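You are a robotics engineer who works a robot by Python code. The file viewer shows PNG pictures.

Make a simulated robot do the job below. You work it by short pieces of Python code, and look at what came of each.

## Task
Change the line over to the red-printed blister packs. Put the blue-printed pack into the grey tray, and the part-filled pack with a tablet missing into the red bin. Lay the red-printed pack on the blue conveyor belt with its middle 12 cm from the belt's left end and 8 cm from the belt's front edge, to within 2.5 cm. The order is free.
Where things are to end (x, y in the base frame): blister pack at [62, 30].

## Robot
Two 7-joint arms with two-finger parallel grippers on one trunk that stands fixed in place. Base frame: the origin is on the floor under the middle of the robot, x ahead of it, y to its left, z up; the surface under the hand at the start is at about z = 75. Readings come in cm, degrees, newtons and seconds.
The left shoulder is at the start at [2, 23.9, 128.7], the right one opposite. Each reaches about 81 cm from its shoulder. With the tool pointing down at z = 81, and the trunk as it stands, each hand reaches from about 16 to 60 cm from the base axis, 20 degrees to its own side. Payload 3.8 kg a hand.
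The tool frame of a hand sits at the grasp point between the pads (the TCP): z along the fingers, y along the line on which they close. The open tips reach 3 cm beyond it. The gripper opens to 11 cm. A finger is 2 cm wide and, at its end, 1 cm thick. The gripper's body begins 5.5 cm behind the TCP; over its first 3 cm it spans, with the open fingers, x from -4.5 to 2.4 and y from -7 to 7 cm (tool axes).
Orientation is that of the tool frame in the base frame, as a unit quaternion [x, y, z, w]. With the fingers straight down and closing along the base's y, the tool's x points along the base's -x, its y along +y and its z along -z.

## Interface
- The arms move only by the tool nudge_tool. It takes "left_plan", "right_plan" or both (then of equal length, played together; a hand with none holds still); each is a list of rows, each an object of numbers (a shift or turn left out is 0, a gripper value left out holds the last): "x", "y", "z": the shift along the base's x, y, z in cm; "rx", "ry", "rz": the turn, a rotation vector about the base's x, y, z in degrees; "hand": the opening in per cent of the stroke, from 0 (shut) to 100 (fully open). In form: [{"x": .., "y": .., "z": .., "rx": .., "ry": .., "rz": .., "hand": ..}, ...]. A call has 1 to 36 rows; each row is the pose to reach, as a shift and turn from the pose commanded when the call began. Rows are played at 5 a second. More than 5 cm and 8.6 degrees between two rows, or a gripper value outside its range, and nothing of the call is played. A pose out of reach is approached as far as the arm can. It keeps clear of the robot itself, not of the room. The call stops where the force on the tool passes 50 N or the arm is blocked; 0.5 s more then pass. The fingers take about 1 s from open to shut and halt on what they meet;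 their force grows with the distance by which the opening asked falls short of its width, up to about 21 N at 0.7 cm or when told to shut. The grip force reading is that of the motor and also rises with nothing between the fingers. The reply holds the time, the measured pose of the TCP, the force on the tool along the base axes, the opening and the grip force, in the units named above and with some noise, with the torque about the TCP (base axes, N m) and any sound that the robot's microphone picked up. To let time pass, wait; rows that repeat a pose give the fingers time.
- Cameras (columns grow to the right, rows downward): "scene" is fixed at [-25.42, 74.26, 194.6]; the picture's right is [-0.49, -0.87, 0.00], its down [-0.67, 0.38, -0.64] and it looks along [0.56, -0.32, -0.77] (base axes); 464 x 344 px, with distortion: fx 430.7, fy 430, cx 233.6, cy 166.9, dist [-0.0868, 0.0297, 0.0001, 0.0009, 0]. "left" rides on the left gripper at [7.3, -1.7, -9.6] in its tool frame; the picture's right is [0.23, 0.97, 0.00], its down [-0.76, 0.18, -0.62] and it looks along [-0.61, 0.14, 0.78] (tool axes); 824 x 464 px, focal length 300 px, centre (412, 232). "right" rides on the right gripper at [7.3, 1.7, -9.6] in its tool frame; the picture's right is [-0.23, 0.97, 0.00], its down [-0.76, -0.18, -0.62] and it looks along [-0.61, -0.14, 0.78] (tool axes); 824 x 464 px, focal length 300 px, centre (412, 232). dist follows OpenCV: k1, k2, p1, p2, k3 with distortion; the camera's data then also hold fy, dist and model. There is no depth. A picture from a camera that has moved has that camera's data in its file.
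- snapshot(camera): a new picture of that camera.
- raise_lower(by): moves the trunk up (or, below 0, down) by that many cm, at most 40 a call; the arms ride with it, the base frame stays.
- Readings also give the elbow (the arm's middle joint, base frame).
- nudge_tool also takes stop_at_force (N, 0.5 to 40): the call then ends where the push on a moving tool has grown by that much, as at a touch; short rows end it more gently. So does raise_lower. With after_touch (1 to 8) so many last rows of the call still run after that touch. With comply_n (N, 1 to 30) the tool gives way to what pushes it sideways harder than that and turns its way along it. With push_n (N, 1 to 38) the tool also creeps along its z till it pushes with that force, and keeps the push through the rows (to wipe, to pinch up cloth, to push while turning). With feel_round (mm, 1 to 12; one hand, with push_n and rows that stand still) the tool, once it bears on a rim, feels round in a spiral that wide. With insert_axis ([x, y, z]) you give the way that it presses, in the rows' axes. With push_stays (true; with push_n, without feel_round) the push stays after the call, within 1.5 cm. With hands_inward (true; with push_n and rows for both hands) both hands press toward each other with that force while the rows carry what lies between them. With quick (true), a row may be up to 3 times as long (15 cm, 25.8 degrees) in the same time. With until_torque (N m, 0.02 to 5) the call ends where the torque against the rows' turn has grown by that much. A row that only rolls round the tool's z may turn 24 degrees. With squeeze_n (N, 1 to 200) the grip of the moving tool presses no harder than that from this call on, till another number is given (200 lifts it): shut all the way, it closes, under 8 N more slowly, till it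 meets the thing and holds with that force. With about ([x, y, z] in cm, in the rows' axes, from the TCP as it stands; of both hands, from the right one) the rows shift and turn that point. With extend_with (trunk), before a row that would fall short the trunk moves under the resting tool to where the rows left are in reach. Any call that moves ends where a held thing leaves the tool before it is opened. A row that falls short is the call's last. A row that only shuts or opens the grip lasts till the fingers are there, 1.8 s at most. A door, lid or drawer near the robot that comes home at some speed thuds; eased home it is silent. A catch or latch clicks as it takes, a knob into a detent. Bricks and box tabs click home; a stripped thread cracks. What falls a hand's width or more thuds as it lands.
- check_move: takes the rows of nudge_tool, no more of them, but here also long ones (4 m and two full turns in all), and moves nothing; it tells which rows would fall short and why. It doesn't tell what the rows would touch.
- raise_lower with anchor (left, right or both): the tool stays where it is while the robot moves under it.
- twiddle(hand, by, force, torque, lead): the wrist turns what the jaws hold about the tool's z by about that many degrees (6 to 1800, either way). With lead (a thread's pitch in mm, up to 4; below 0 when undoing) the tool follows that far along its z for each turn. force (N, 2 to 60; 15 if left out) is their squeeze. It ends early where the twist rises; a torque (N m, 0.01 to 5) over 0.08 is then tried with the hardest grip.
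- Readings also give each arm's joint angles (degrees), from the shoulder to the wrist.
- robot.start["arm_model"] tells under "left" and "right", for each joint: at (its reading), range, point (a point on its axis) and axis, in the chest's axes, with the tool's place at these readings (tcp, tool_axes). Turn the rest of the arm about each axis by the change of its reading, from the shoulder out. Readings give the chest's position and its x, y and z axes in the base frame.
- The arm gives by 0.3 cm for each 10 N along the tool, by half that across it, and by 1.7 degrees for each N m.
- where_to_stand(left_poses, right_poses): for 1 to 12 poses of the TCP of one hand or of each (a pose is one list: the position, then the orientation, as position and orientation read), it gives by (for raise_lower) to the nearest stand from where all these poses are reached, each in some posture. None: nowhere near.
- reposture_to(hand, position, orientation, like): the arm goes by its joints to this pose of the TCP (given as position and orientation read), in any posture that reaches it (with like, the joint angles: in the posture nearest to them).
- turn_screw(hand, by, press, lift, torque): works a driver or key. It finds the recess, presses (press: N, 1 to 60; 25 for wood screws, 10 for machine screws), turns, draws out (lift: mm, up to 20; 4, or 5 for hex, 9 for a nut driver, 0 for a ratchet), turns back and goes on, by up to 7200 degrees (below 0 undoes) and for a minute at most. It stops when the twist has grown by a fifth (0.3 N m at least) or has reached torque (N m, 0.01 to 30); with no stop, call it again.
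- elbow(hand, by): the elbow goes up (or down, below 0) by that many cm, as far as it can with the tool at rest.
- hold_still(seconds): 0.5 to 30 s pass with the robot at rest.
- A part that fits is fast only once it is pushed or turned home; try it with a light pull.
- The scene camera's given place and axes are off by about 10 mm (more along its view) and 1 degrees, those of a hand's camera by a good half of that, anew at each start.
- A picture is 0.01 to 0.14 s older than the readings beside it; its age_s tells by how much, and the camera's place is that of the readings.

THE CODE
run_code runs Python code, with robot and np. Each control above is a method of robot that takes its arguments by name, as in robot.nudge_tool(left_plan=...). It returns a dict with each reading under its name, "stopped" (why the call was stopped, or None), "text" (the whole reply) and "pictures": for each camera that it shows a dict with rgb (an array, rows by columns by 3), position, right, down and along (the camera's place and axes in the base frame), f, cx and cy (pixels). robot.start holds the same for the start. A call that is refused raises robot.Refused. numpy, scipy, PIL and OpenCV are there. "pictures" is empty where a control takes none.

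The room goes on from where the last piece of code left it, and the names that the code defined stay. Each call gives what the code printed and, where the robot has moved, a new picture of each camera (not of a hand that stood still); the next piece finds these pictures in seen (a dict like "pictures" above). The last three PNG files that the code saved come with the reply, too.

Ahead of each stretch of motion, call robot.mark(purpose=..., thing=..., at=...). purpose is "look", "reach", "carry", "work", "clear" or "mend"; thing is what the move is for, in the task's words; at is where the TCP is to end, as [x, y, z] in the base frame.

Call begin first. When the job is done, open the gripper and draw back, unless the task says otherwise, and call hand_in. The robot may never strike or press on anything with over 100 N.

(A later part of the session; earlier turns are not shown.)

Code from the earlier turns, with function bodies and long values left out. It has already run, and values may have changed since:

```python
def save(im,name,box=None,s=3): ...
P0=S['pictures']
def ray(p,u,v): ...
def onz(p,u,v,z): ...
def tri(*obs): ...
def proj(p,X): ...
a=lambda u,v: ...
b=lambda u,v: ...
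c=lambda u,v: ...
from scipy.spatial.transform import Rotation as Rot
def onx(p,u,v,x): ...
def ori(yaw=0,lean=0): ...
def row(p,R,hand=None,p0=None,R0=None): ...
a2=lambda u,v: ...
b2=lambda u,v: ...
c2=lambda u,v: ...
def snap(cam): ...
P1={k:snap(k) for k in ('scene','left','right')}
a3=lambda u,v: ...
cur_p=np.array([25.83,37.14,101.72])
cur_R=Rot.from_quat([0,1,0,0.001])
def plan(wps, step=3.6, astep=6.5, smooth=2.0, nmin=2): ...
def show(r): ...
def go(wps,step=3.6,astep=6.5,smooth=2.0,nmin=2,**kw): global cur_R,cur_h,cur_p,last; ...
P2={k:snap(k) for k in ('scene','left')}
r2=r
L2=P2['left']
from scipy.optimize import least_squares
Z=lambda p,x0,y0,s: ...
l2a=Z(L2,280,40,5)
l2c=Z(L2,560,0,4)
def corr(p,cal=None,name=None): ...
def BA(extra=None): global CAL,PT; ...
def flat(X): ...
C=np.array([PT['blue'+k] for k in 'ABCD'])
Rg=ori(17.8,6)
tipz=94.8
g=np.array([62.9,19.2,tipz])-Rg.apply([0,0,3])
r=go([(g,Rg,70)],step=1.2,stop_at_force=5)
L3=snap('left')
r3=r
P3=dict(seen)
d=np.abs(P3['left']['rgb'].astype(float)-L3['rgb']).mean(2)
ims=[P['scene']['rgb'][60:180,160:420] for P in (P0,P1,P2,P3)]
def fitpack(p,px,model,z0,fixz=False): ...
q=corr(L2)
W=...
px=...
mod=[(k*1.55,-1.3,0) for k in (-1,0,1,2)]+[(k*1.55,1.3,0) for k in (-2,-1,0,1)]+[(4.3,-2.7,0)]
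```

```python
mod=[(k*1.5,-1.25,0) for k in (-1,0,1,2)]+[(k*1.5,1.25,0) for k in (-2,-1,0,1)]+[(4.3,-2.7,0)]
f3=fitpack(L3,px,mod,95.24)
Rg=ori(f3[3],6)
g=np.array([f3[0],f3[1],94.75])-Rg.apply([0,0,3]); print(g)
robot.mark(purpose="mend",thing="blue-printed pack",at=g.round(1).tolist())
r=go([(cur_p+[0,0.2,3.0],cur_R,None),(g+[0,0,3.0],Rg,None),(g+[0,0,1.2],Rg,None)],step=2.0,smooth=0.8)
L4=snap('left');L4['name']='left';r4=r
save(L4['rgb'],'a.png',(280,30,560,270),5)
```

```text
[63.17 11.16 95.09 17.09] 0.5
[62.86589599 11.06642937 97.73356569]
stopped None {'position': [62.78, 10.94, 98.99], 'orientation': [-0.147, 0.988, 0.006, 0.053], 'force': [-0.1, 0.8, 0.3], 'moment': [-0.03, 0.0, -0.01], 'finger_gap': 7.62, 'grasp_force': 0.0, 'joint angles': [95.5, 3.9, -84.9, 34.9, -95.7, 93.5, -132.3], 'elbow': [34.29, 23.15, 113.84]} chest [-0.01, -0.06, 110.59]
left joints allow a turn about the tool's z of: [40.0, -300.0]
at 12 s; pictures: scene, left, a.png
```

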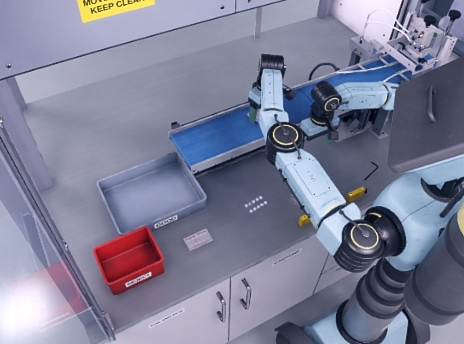

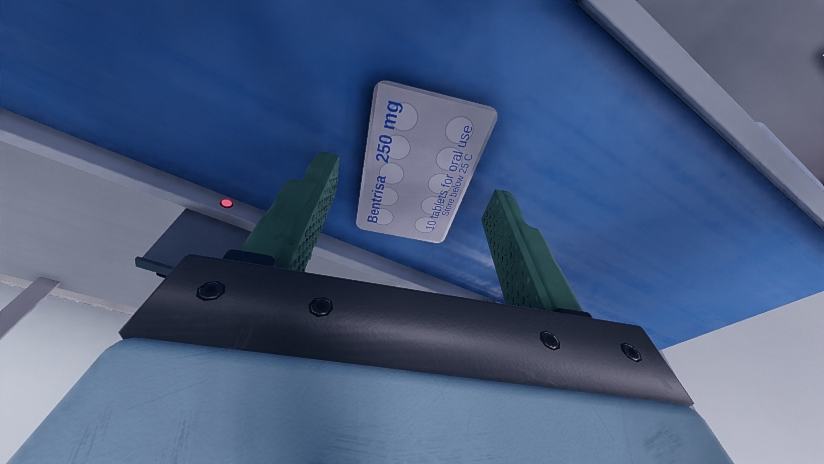

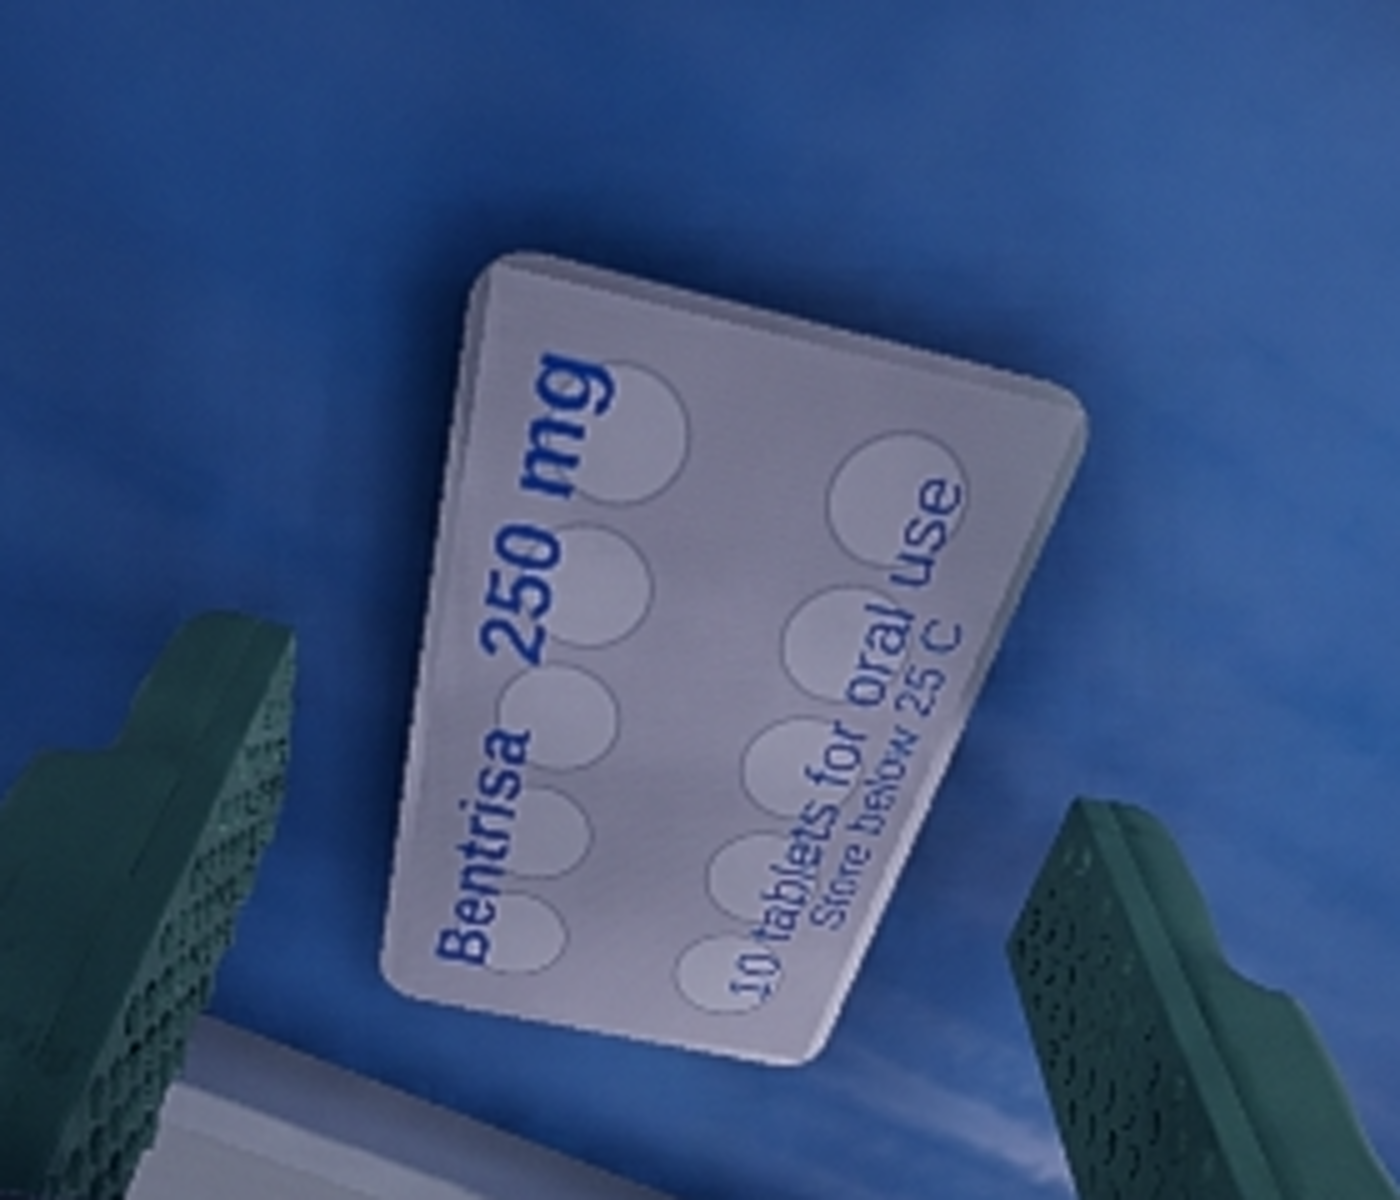

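```python
CM=[(4.3,-2.7,0),(-4.3,-2.7,0),(-4.3,2.7,0),(4.3,2.7,0)]
f4=fitpack(L4,[(280+u/5,30+v/5) for u,v in [(375,992),(478,238),(1104,390),(812,1072)]],CM,95.2)
g=np.array([f4[0],f4[1],f4[2]-0.45])-Rg.apply([0,0,3]); print(g)
g=g+(cur_p-np.array(r4['left_position']))*0.7
assert 97.4<g[2]<98
robot.mark(purpose="reach",thing="blue-printed pack",at=g.round(1).tolist())
r=go([(g,Rg,64)],step=0.6,stop_at_force=5)
r=robot.nudge_tool(left_plan=[dict(hand=0)],squeeze_n=10); cur_h=0; show(r)
```

```text
[63.23 11.02 95.23 17.23] 0.54
[62.9314378  10.92531277 97.761336  ]
stopped None {'position': [62.99, 10.88, 97.86], 'orientation': [-0.147, 0.988, 0.007, 0.052], 'force': [-1.8, 0.1, 4.5], 'moment': [-0.03, 0.11, 0.01], 'finger_gap': 7.2, 'grasp_force': 0.3, 'joint angles': [94.5, 3.6, -85.2, 34.3, -96.0, 92.6, -132.5], 'elbow': [34.38, 22.9, 113.22]} chest [-0.01, -0.04, 110.59]
left joints allow a turn about the tool's z of: [40.0, -300.0]
stopped None {'position': [63.03, 10.88, 97.86], 'orientation': [-0.147, 0.988, 0.007, 0.051], 'force': [1.0, 0.6, 3.9], 'mean force': [-0.37, -0.15, 4.19], 'moment': [-0.03, 0.03, 0.0], 'finger_gap': 5.35, 'grasp_force': 10.2, 'joint angles': [94.5, 3.7, -85.2, 34.5, -96.0, 92.6, -132.5], 'elbow': [34.36, 22.96, 113.48]} chest [0.03, -0.04, 110.58]
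left joints allow a turn about the tool's z of: [40.0, -300.0]
at 15 s; pictures: scene, left
```

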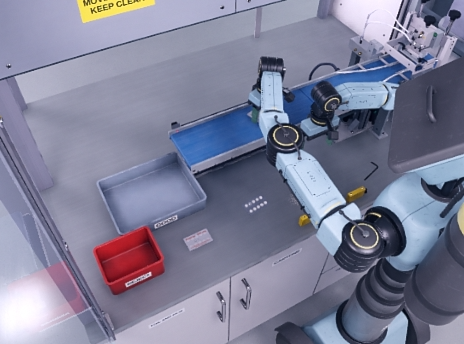

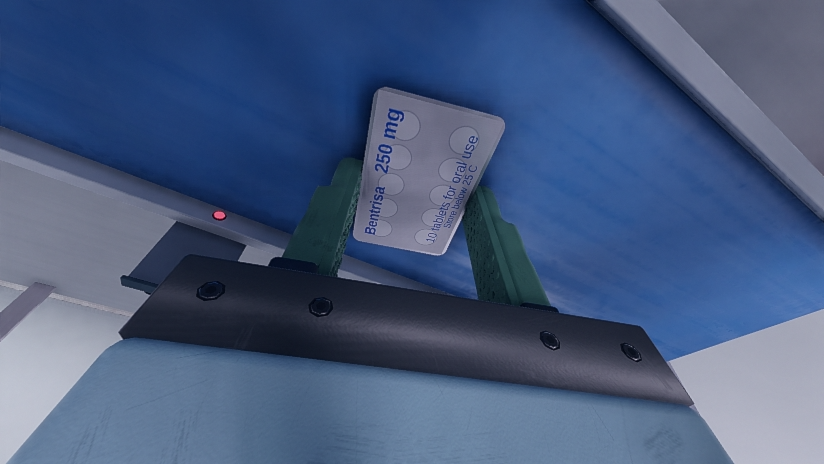

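```python
def ctri(*obs): return tri(*[(corr(p),u,v) for p,u,v in obs])
def conz(o,z): return onz(corr(o[0]),o[1],o[2],z).round(1)
print('tray NR',ctri(l2c(410,232),a(620,595),b(932,290),c(528,458)))
print('tray NL',ctri(l2c(958,762),a(360,703)))
print('tray FL',ctri(l2c(242,1135),a(291,545)))
print('tray base NR',ctri(l2c(290,188),b(842,272),c(543,408)))
for q in [(291,545),(527,457),(620,595),(360,703)]: print(conz(a(*q),80.8))
print('bin',ctri(c(1476,362),a(325,857)),ctri(c(1118,287),a(493,773)),ctri(c(987,533),a(443,677)),ctri(c(1308,596),a(279,747)))
for q in [(325,857),(493,773),(443,677),(279,747)]: print(conz(a(*q),83.3))
print('bin base',conz(c(1068,222),74.8),conz(c(962,432),74.8),conz(l2c(815,500),74.8))
for pos,yaw,lean in [((58,54,78.3),25,6),((57,54,78.3),25,6),((58,54,78.3),25,10),((58,54,78.3),25,14),((59,54,78.3),25,14),((56,53,78.3),25,8)]:
    print(pos,lean,robot.check_move(left_plan=[row((57,54,101),ori(yaw,lean)),row(pos,ori(yaw,lean))])['text'])
```

```text
tray NR (array([50.51, 38.57, 81.05]), [0.21, 0.1, 0.19, 0.19])
tray NL (array([50.66, 68.45, 81.04]), [0.1, 0.1])
tray FL (array([74.63, 68.35, 80.87]), [0.13, 0.13])
tray base NR (array([50.9 , 38.94, 75.68]), [0.07, 0.12, 0.06])
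[74.5 68.3 80.8]
[74.2 39.1 80.8]
[50.6 38.6 80.8]
[50.9 68.5 80.8]
bin (array([34.86, 77.2 , 83.26]), [0.07, 0.07]) (array([34.95, 60.  , 84.24]), [0.15, 0.15]) (array([47.72, 60.11, 84.06]), [0.03, 0.03]) (array([47.92, 77.4 , 83.72]), [0.0, 0.0])
[34.9 77.2 83.3]
[35.6 59.9 83.3]
[48.2 60.  83.3]
[48.2 77.4 83.3]
bin base [35.8 61.2 74.8] [47.8 61.1 74.8] [47.8 62.  74.8]
(58, 54, 78.3) 6 left hand would fall short: row 2 (row 2: joint 7 at its end (1 is at the shoulder); short by 3.3 cm and 0.0 degrees; the last pose is in reach with the trunk moved by -5.0 cm; with extend_with the robot looks for a place from which the rows are in reach)
(57, 54, 78.3) 6 every row is in reach
(58, 54, 78.3) 10 every row is in reach
(58, 54, 78.3) 14 every row is in reach
(59, 54, 78.3) 14 every row is in reach
(56, 53, 78.3) 8 every row is in reach
at 15 s; pictures: scene
```

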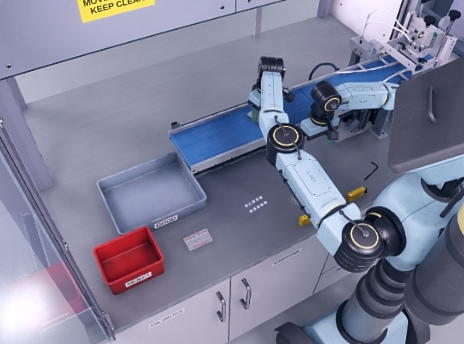

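```python
Rt_=ori(24,10)
robot.mark(purpose="carry",thing="blue-printed pack",at=[57.7,54,78.5])
r=go([(cur_p+[-0.3,0.3,4.5],cur_R,None),((58,48,102.5),Rt_,None),((57.5,55,96),Rt_,None),((57.7,54,79.8),Rt_,None)],step=3.8,smooth=1.6)
L5=snap('left');L5['name']='left'
```

```text
stopped None {'position': [57.67, 53.81, 79.7], 'orientation': [-0.207, 0.974, 0.019, 0.086], 'force': [0.1, -0.5, 0.1], 'moment': [0.05, -0.04, -0.01], 'finger_gap': 5.35, 'grasp_force': 10.3, 'joint angles': [74.9, 43.6, -83.5, 32.9, -95.0, 68.8, -166.4], 'elbow': [26.6, 43.88, 104.48]} chest [-0.07, 0.01, 110.66]
left joints allow a turn about the tool's z of: [0.0, -340.0]
at 19 s; pictures: scene, left
```

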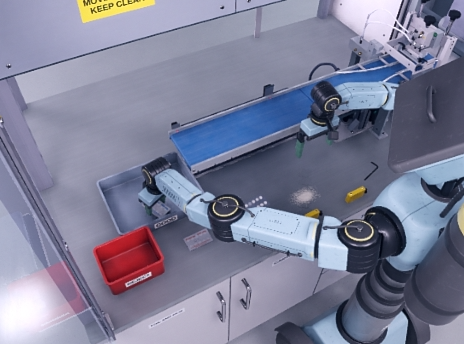

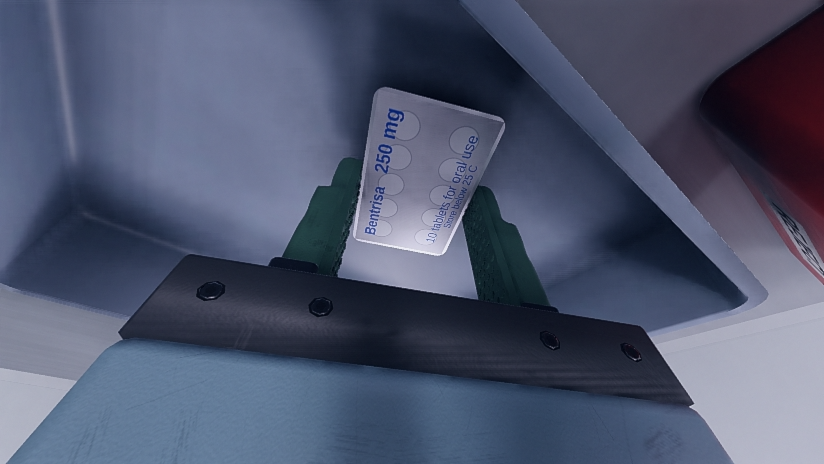

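```python
r=go([((57.7,54,78.4),Rt_,None)],step=0.35,stop_at_force=2.5)
robot.mark(purpose="clear",thing="blue-printed pack",at=[57.7,54,78.4])
r=robot.nudge_tool(left_plan=[dict(hand=70)]); cur_h=70; show(r)
# part-filled pack from the pictures so far
W=np.array([PT['pill'+k] for k in ('1','5','10','6')]);print(W.mean(0));d=W[1]-W[0]+W[2]-W[3];print(np.degrees(np.arctan2(d[1],d[0])))
Rn=snap('right');Rn['name']='right';save(Rn['rgb'],'a.png',(540,10,680,120),8)
```

```text
stopped stopped in row 6 (left hand): the force on the tool changed by as much as was asked; the commanded pose now lies on the row's line, as far along as the tool got {'position': [57.7, 53.85, 78.68], 'orientation': [-0.207, 0.974, 0.019, 0.086], 'force': [0.7, 0.1, -0.7], 'moment': [0.01, 0.05, 0.01], 'finger_gap': 5.35, 'grasp_force': 10.4, 'joint angles': [73.8, 42.3, -83.3, 30.4, -94.6, 67.7, -167.7], 'elbow': [26.91, 43.41, 103.64]} chest [-0.07, 0.02, 110.66]
left joints allow a turn about the tool's z of: [0.0, -340.0]
stopped in row 6 (left hand): the force on the tool changed by as much as was asked; the commanded pose now lies on the row's line, as far along as the tool got
stopped None {'position': [57.69, 53.86, 78.68], 'orientation': [-0.207, 0.974, 0.019, 0.086], 'force': [-0.5, 0.1, -0.4], 'mean force': [-0.34, 0.04, -0.34], 'moment': [0.04, 0.04, 0.0], 'finger_gap': 7.76, 'grasp_force': 0.0, 'joint angles': [73.8, 42.3, -83.3, 30.4, -94.6, 67.7, -167.7], 'elbow': [26.91, 43.41, 103.64]} chest [-0.07, 0.02, 110.66]
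left joints allow a turn about the tool's z of: [0.0, -340.0]
[44.17503218 23.15245299 75.08707157]
96.26588125453654
at 22 s; pictures: scene, left, a.png
```

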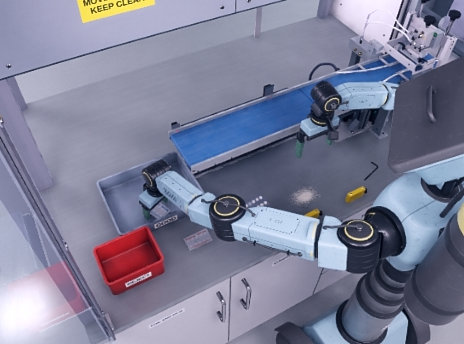

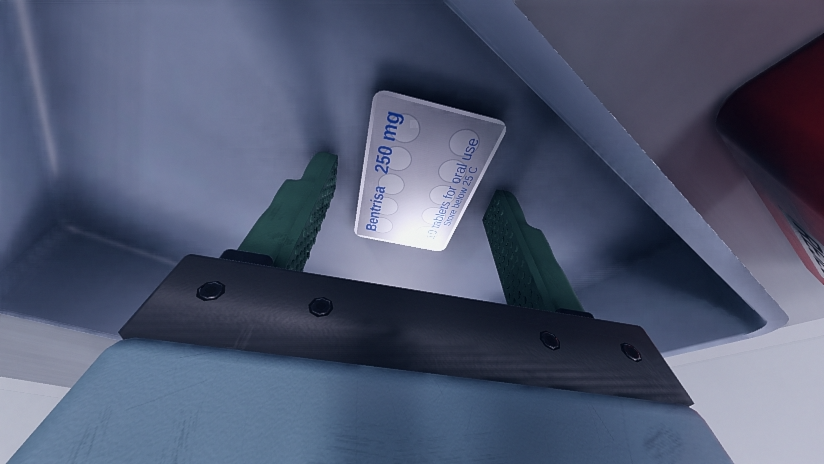

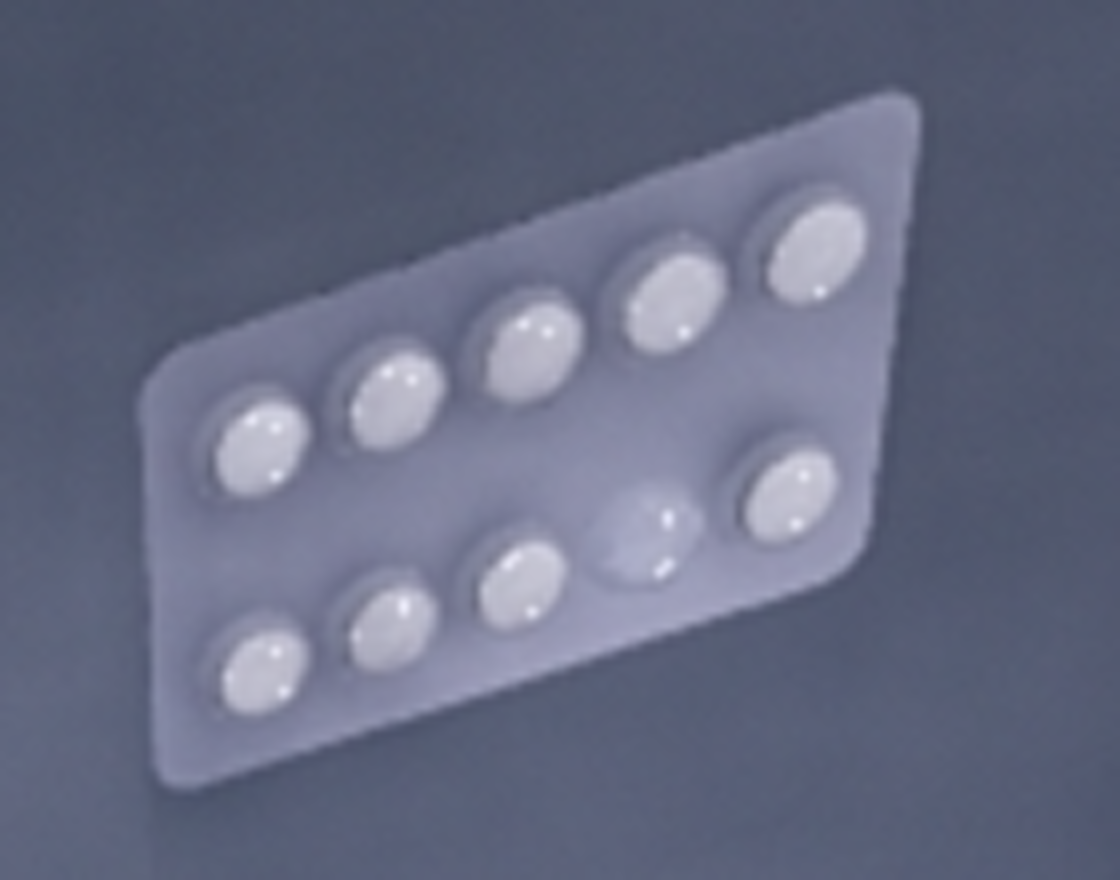

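```python
robot.mark(purpose="reach",thing="part-filled pack",at=[44,23.1,81.5])
r=go([((57,54.2,87),ori(28,8),None),((42,50,87),ori(58,0),None),((42,29,85.5),ori(92,0),None),((44,23.1,81.5),ori(96.3,0),None)],step=3.8,smooth=1.5)
L6=snap('left');L6['name']='left';r6=r
save(L6['rgb'],'a.png',(280,30,560,270),5)
```

```text
stopped None {'position': [43.96, 23.19, 81.45], 'orientation': [0.744, -0.668, -0.001, -0.001], 'force': [0.1, 0.7, -0.2], 'moment': [0.0, -0.01, 0.0], 'finger_gap': 7.76, 'grasp_force': 0.0, 'joint angles': [75.1, 47.9, -88.0, 103.2, -102.0, 83.6, -28.0], 'elbow': [24.92, 45.98, 104.46]} chest [-0.04, 0.06, 110.36]
left joints allow a turn about the tool's z of: [140.0, -200.0]
at 26 s; pictures: scene, left, a.png
```

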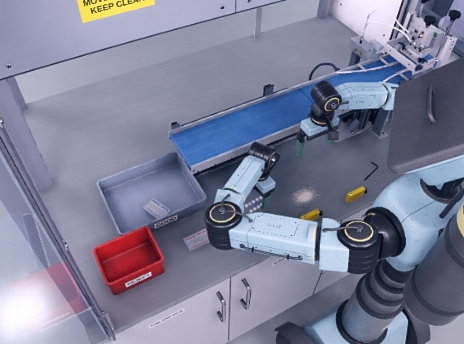

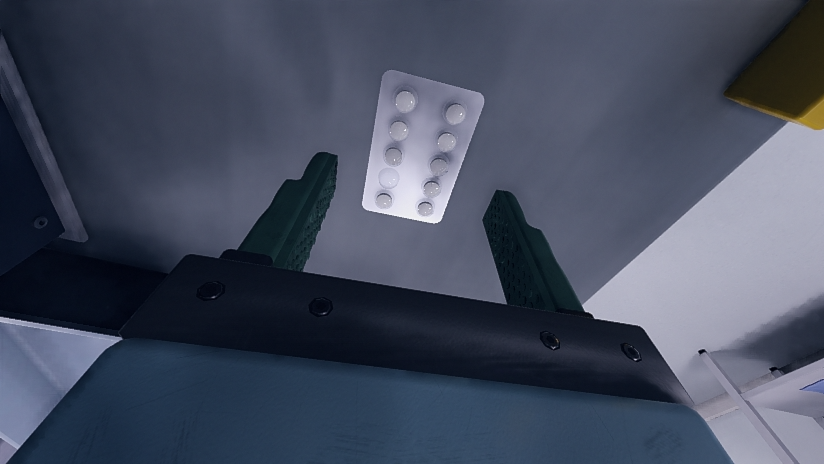

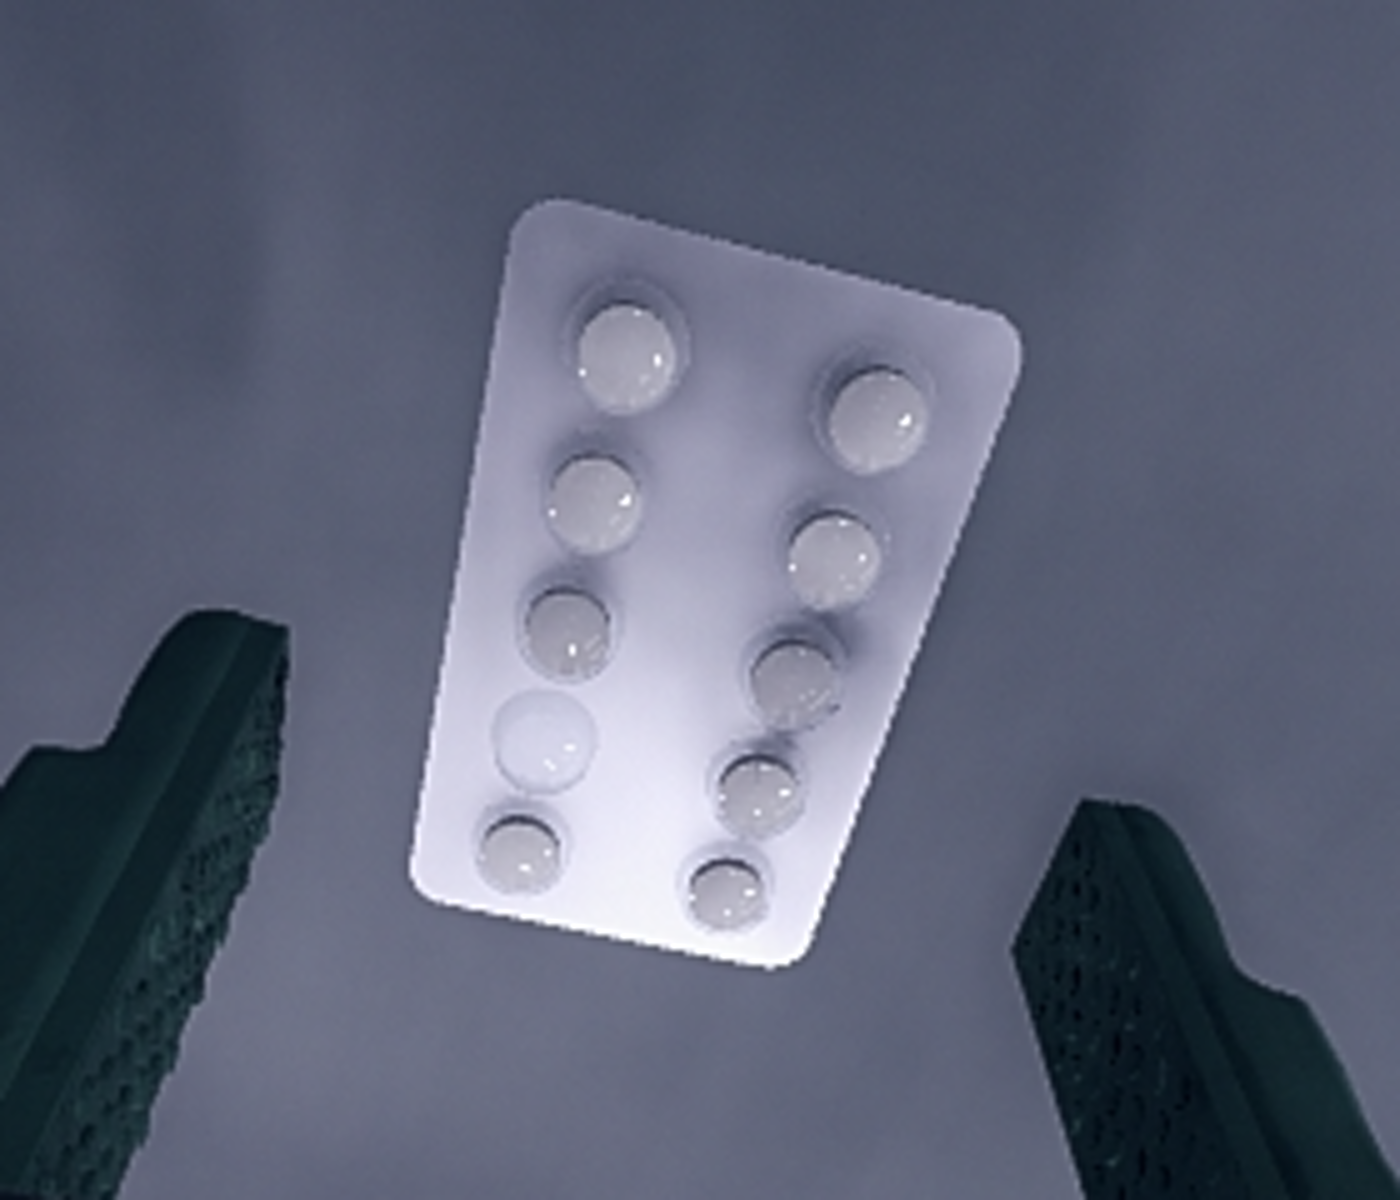

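```python
f6=fitpack(L6,[(280+u/5,30+v/5) for u,v in [(406,897),(517,186),(1036,319),(800,975)]],CM,75.0)
```

```text
[43.73 23.13 74.77 96.18] 0.3
at 26 s; pictures: none, as the robot has not moved
```

```python
off=cur_p-np.array(r6['left_position']);print(off)
g=np.array([43.75,23.13,77.72])+off
robot.mark(purpose="reach",thing="part-filled pack",at=[43.7,23.1,77.8])
r=go([(g,ori(96.2,0),65)],step=0.5,stop_at_force=6)
```

```text
[ 0.04 -0.09  0.05]
stopped stopped in row 10 (left hand): the force on the tool changed by as much as was asked; the commanded pose now lies on the row's line, as far along as the tool got {'position': [43.79, 23.15, 77.98], 'orientation': [0.744, -0.669, 0.0, -0.001], 'force': [0.2, -0.2, 0.9], 'moment': [0.01, 0.02, 0.01], 'finger_gap': 7.16, 'grasp_force': 0.1, 'joint angles': [71.8, 47.2, -89.3, 101.4, -104.9, 80.1, -28.4], 'elbow': [25.1, 45.36, 102.87]} chest [-0.03, 0.06, 110.36]
left joints allow a turn about the tool's z of: [140.0, -200.0]
stopped in row 10 (left hand): the force on the tool changed by as much as was asked; the commanded pose now lies on the row's line, as far along as the tool got
at 28 s; pictures: scene, left
```

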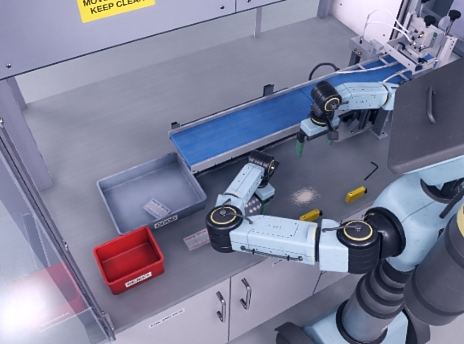

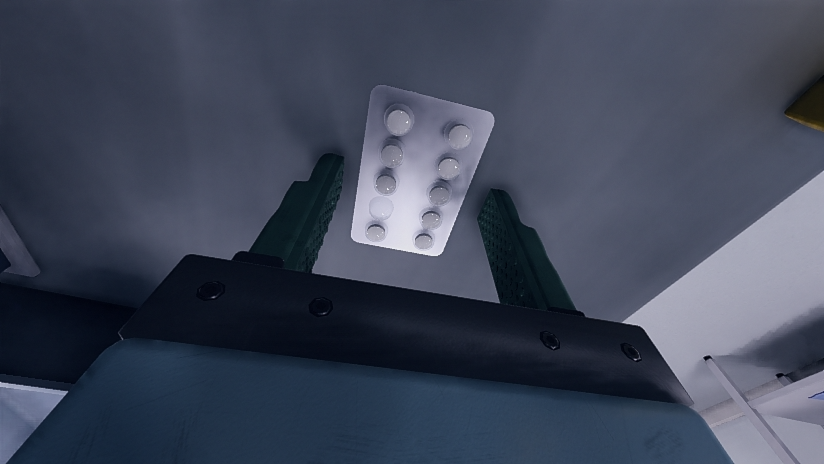

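```python
r=robot.nudge_tool(left_plan=[dict(z=-0.08,hand=60),dict(z=-0.08,hand=0)],squeeze_n=10); cur_h=0; cur_p=cur_p+[0,0,-0.08]; show(r)
L7=snap('left');L7['name']='left';save(L7['rgb'],'a.png',(280,50,560,290),5)
Rn=snap('right');save(Rn['rgb'],'b.png',(500,0,824,200),4)
```

```text
stopped None {'position': [43.83, 23.13, 77.97], 'orientation': [0.743, -0.669, 0.0, 0.0], 'force': [0.6, 0.8, 2.9], 'moment': [0.0, 0.03, -0.02], 'finger_gap': 5.36, 'grasp_force': 10.3, 'joint angles': [71.7, 47.1, -89.3, 101.2, -104.8, 80.1, -28.7], 'elbow': [25.1, 45.36, 102.87]} chest [-0.05, 0.06, 110.36]
left joints allow a turn about the tool's z of: [140.0, -200.0]
at 30 s; pictures: scene, left, a.png, b.png
```

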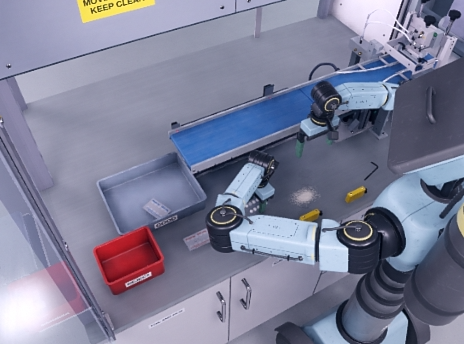

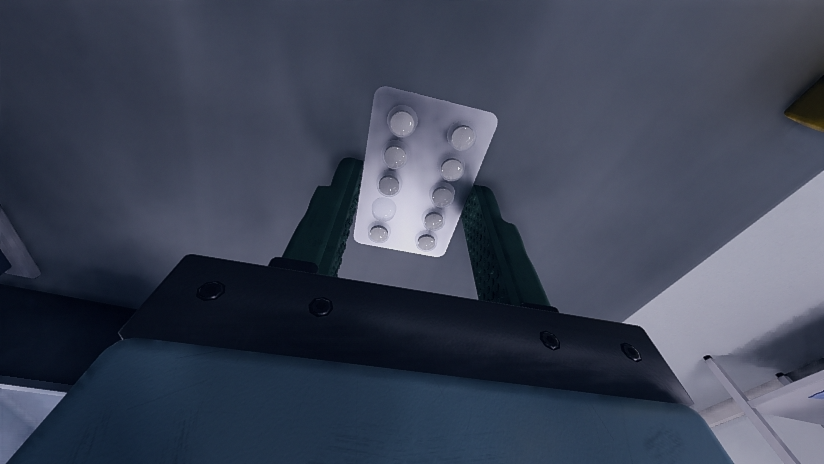

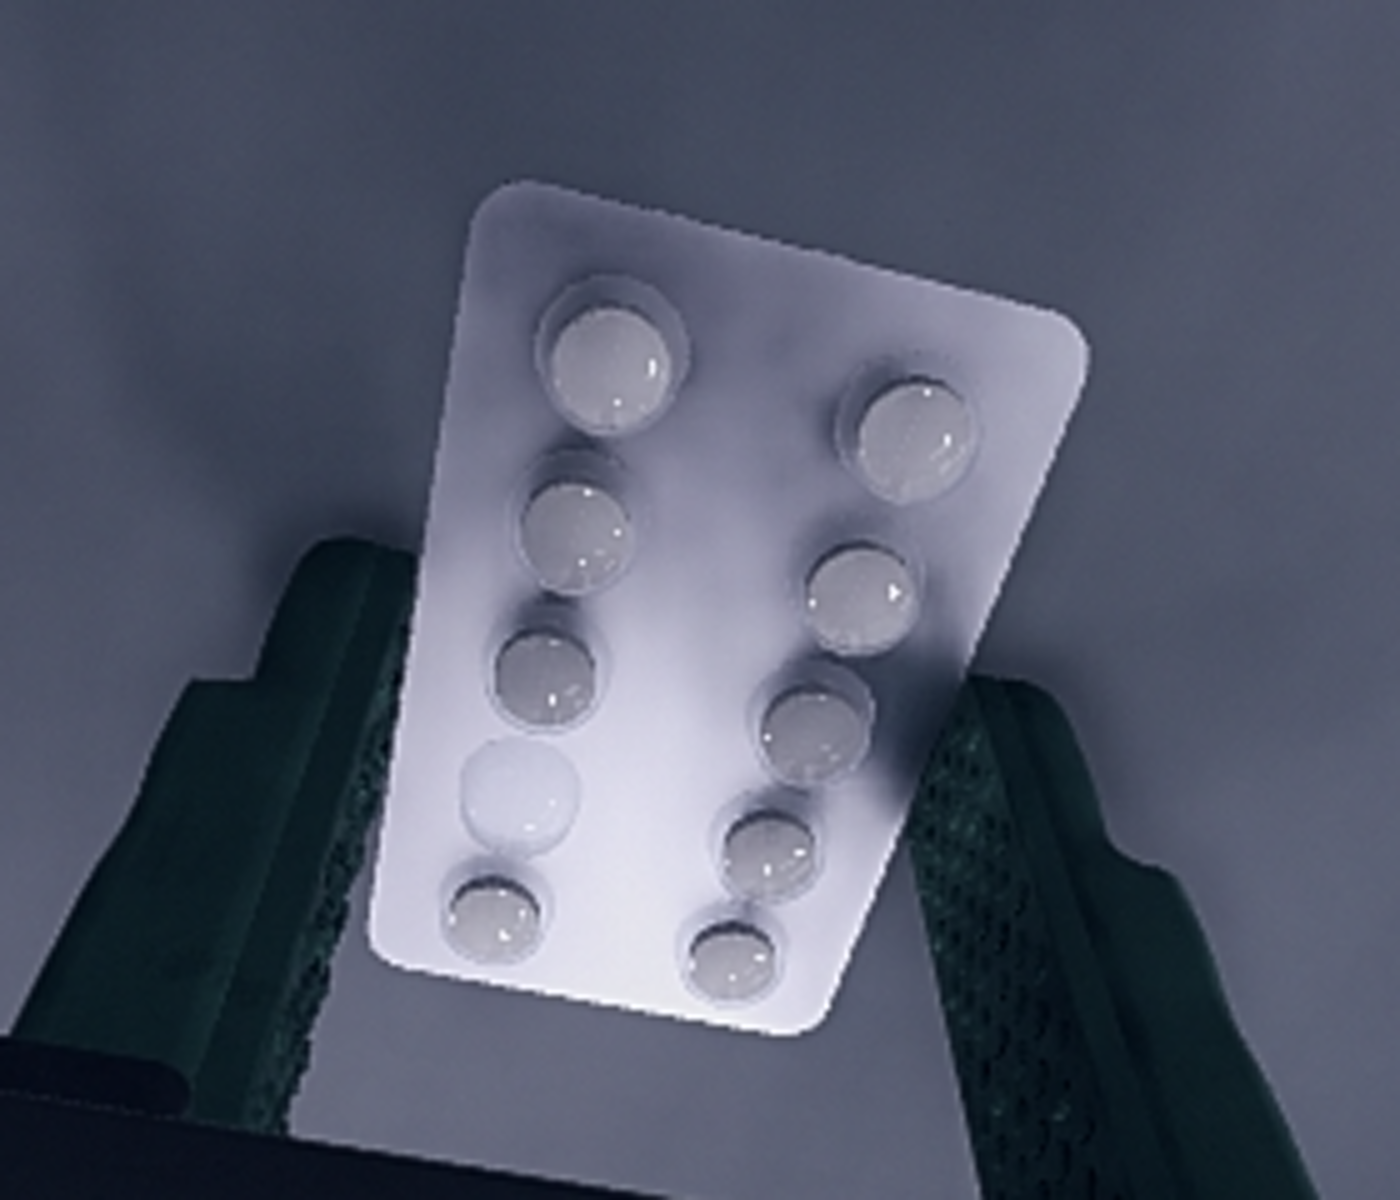

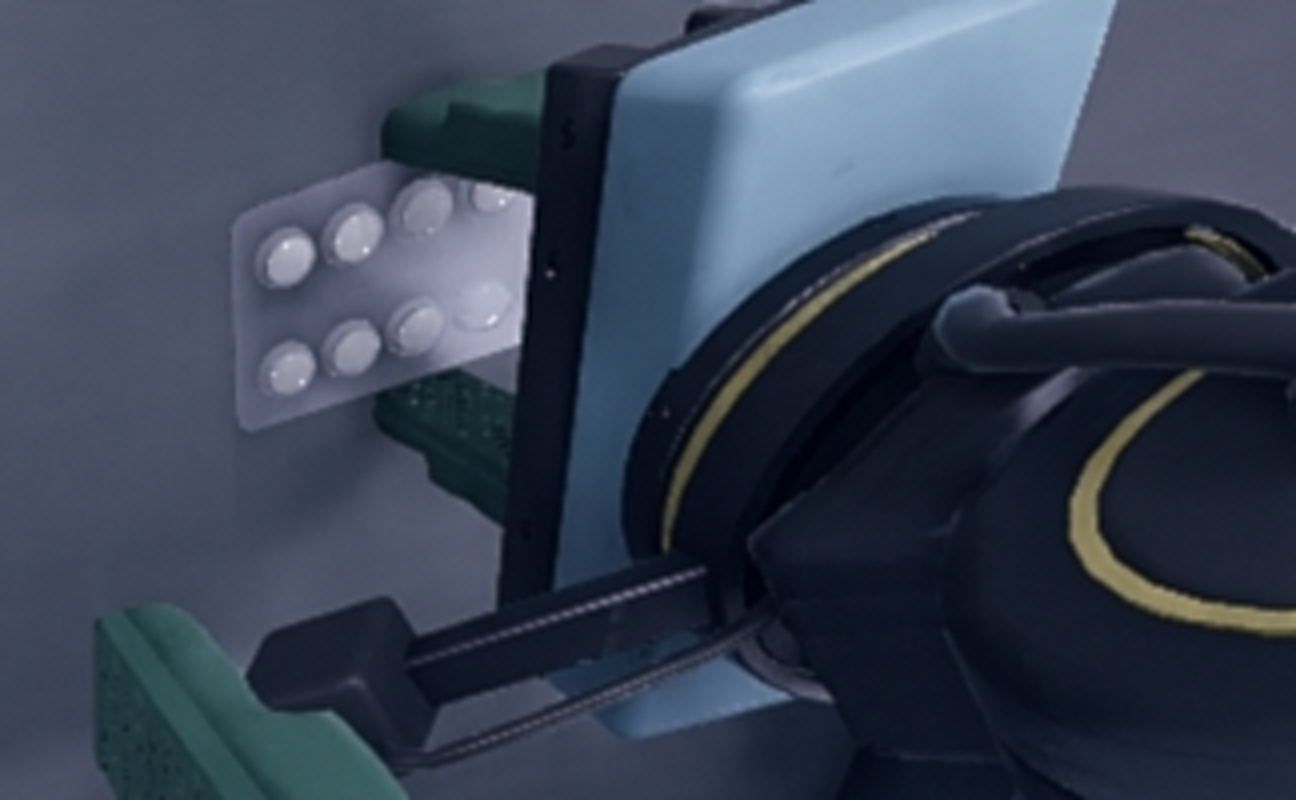

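```python
robot.mark(purpose="carry",thing="part-filled pack",at=[41.4,68.3,79.6])
r=go([((43.5,23.6,81),ori(96,0),None),((41.8,40,85),ori(92,0),None),((41.4,54,90.5),ori(90,0),None),((41.4,68.3,89.8),ori(90,0),None)],step=3.2,smooth=1.5)
L8=snap('left');L8['name']='left';r8=r
```

```text
stopped None {'position': [41.45, 68.15, 90.08], 'orientation': [0.708, -0.706, 0.0, -0.003], 'force': [0.5, -0.7, -0.2], 'moment': [0.02, 0.02, -0.05], 'finger_gap': 5.36, 'grasp_force': 9.5, 'joint angles': [82.7, 70.6, -81.0, 46.8, -93.3, 89.7, -113.9], 'elbow': [15.54, 53.45, 109.01]} chest [-0.03, 0.06, 110.36]
left joints allow a turn about the tool's z of: [50.0, -280.0]
at 34 s; pictures: scene, left
```

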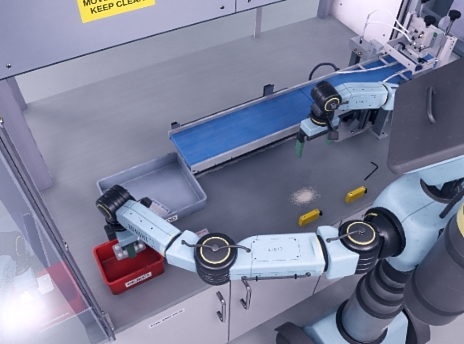

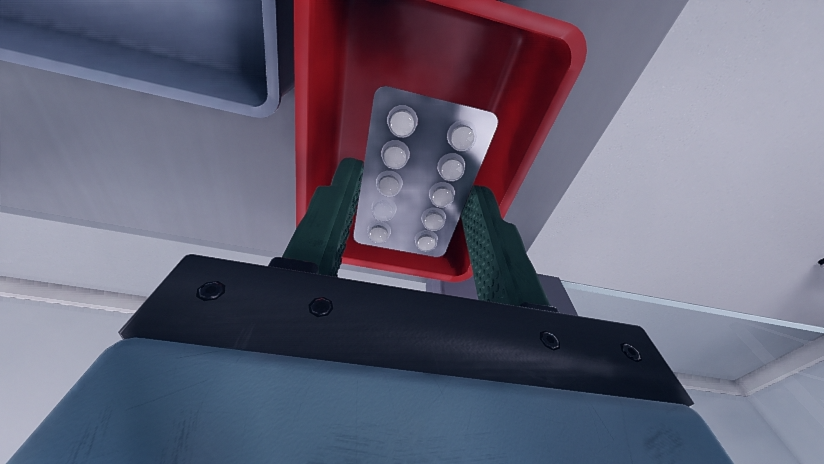

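```python
print(ctri((L8,583,32),c(1118,287),a(493,773)),ctri((L8,470,279),c(1476,362),a(325,857)))
for z in (83.5,84,84.5):
    print(z,[conz((L8,u,v),z).tolist() for u,v in [(294,10),(297,210),(309,10),(584,68),(510,205),(570,65),(545,14),(545,35),(410,275),(410,268)]])
print(robot.check_move(left_plan=[row((41.4,68.3,79.5),ori(90,0))])['text'])
```

```text
(array([35.33, 60.25, 83.53]), [0.25, 0.27, 0.34]) (array([34.78, 77.14, 83.37]), [0.06, 0.07, 0.1])
83.5 [[48.1, 62.6, 83.5], [48.0, 73.4, 83.5], [47.5, 62.4, 83.5], [34.6, 61.7, 83.5], [34.7, 69.8, 83.5], [35.3, 61.8, 83.5], [37.4, 60.2, 83.5], [37.1, 60.9, 83.5], [39.5, 77.7, 83.5], [39.7, 76.9, 83.5]]
84 [[47.9, 62.5, 84.0], [47.9, 73.0, 84.0], [47.3, 62.4, 84.0], [34.9, 61.7, 84.0], [35.0, 69.5, 84.0], [35.6, 61.7, 84.0], [37.6, 60.3, 84.0], [37.3, 60.9, 84.0], [39.6, 77.1, 84.0], [39.8, 76.4, 84.0]]
84.5 [[47.8, 62.5, 84.5], [47.7, 72.6, 84.5], [47.2, 62.3, 84.5], [35.1, 61.7, 84.5], [35.2, 69.2, 84.5], [35.8, 61.7, 84.5], [37.8, 60.3, 84.5], [37.4, 60.9, 84.5], [39.7, 76.6, 84.5], [39.9, 75.9, 84.5]]
every row is in reach
at 34 s; pictures: scene
```

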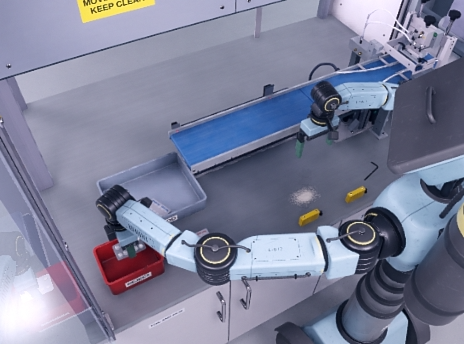

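```python
r=go([((41.4,68.4,79.1),ori(90,0),None)],step=2.2)
robot.mark(purpose="clear",thing="part-filled pack",at=[41.4,68.4,79.1])
r=robot.nudge_tool(left_plan=[dict(hand=62)]); cur_h=62; show(r)
```

```text
stopped None {'position': [41.35, 68.31, 79.18], 'orientation': [0.708, -0.706, 0.0, -0.003], 'force': [-0.5, 0.2, 0.2], 'moment': [0.04, -0.01, 0.0], 'finger_gap': 5.36, 'grasp_force': 9.9, 'joint angles': [68.7, 65.2, -81.2, 37.8, -87.0, 76.3, -118.3], 'elbow': [17.67, 51.97, 104.84]} chest [-0.02, 0.06, 110.36]
left joints allow a turn about the tool's z of: [50.0, -290.0]
stopped None {'position': [41.32, 68.32, 79.16], 'orientation': [0.708, -0.706, 0.0, -0.003], 'force': [-0.1, 0.5, 0.6], 'mean force': [0.3, -0.21, -0.1], 'moment': [-0.04, -0.03, 0.01], 'finger_gap': 6.82, 'grasp_force': 0.0, 'joint angles': [68.7, 65.2, -81.2, 37.8, -87.0, 76.3, -118.3], 'elbow': [17.23, 52.06, 104.87]} chest [-0.03, 0.06, 110.36]
left joints allow a turn about the tool's z of: [50.0, -290.0]
at 37 s; pictures: scene, left
```

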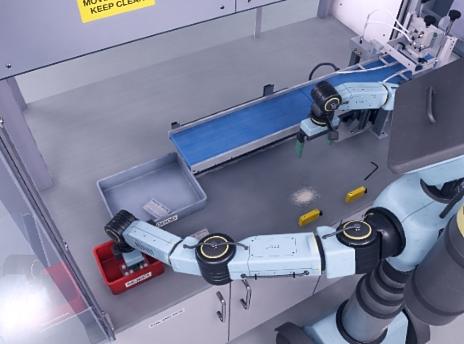

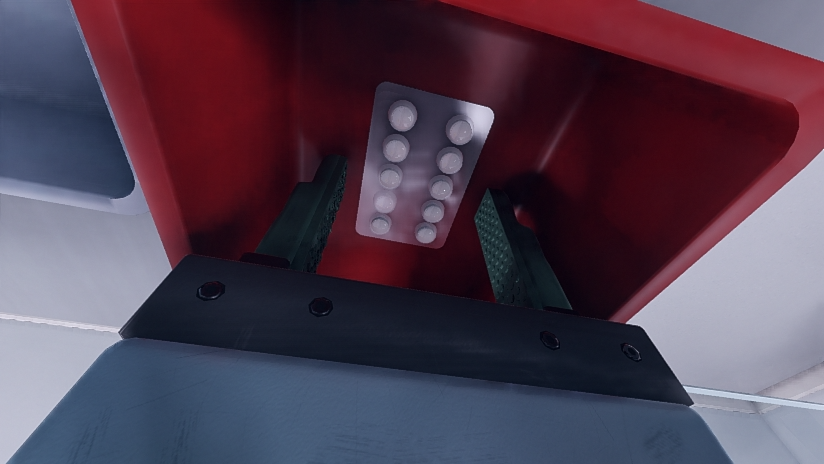

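```python
robot.mark(purpose="reach",thing="red-printed pack",at=[40.7,46.8,81])
r=go([((41.4,68.3,90),ori(90,0),62),((41,55,89.5),ori(90,0),70),((40.7,46.8,81),ori(89.5,0),70)],step=3.6,smooth=1.5)
L9=snap('left');L9['name']='left';r9=r
save(L9['rgb'],'a.png',(280,30,560,270),5)
```

```text
stopped None {'position': [40.76, 46.71, 80.98], 'orientation': [-0.705, 0.709, -0.002, 0.002], 'force': [0.5, 0.1, 0.1], 'moment': [0.04, 0.01, -0.01], 'finger_gap': 7.69, 'grasp_force': 0.1, 'joint angles': [72.7, 75.3, -87.3, 95.7, -96.0, 76.3, -69.3], 'elbow': [12.86, 54.0, 107.02]} chest [-0.03, 0.06, 110.37]
left joints allow a turn about the tool's z of: [100.0, -240.0]
at 40 s; pictures: scene, left, a.png
```

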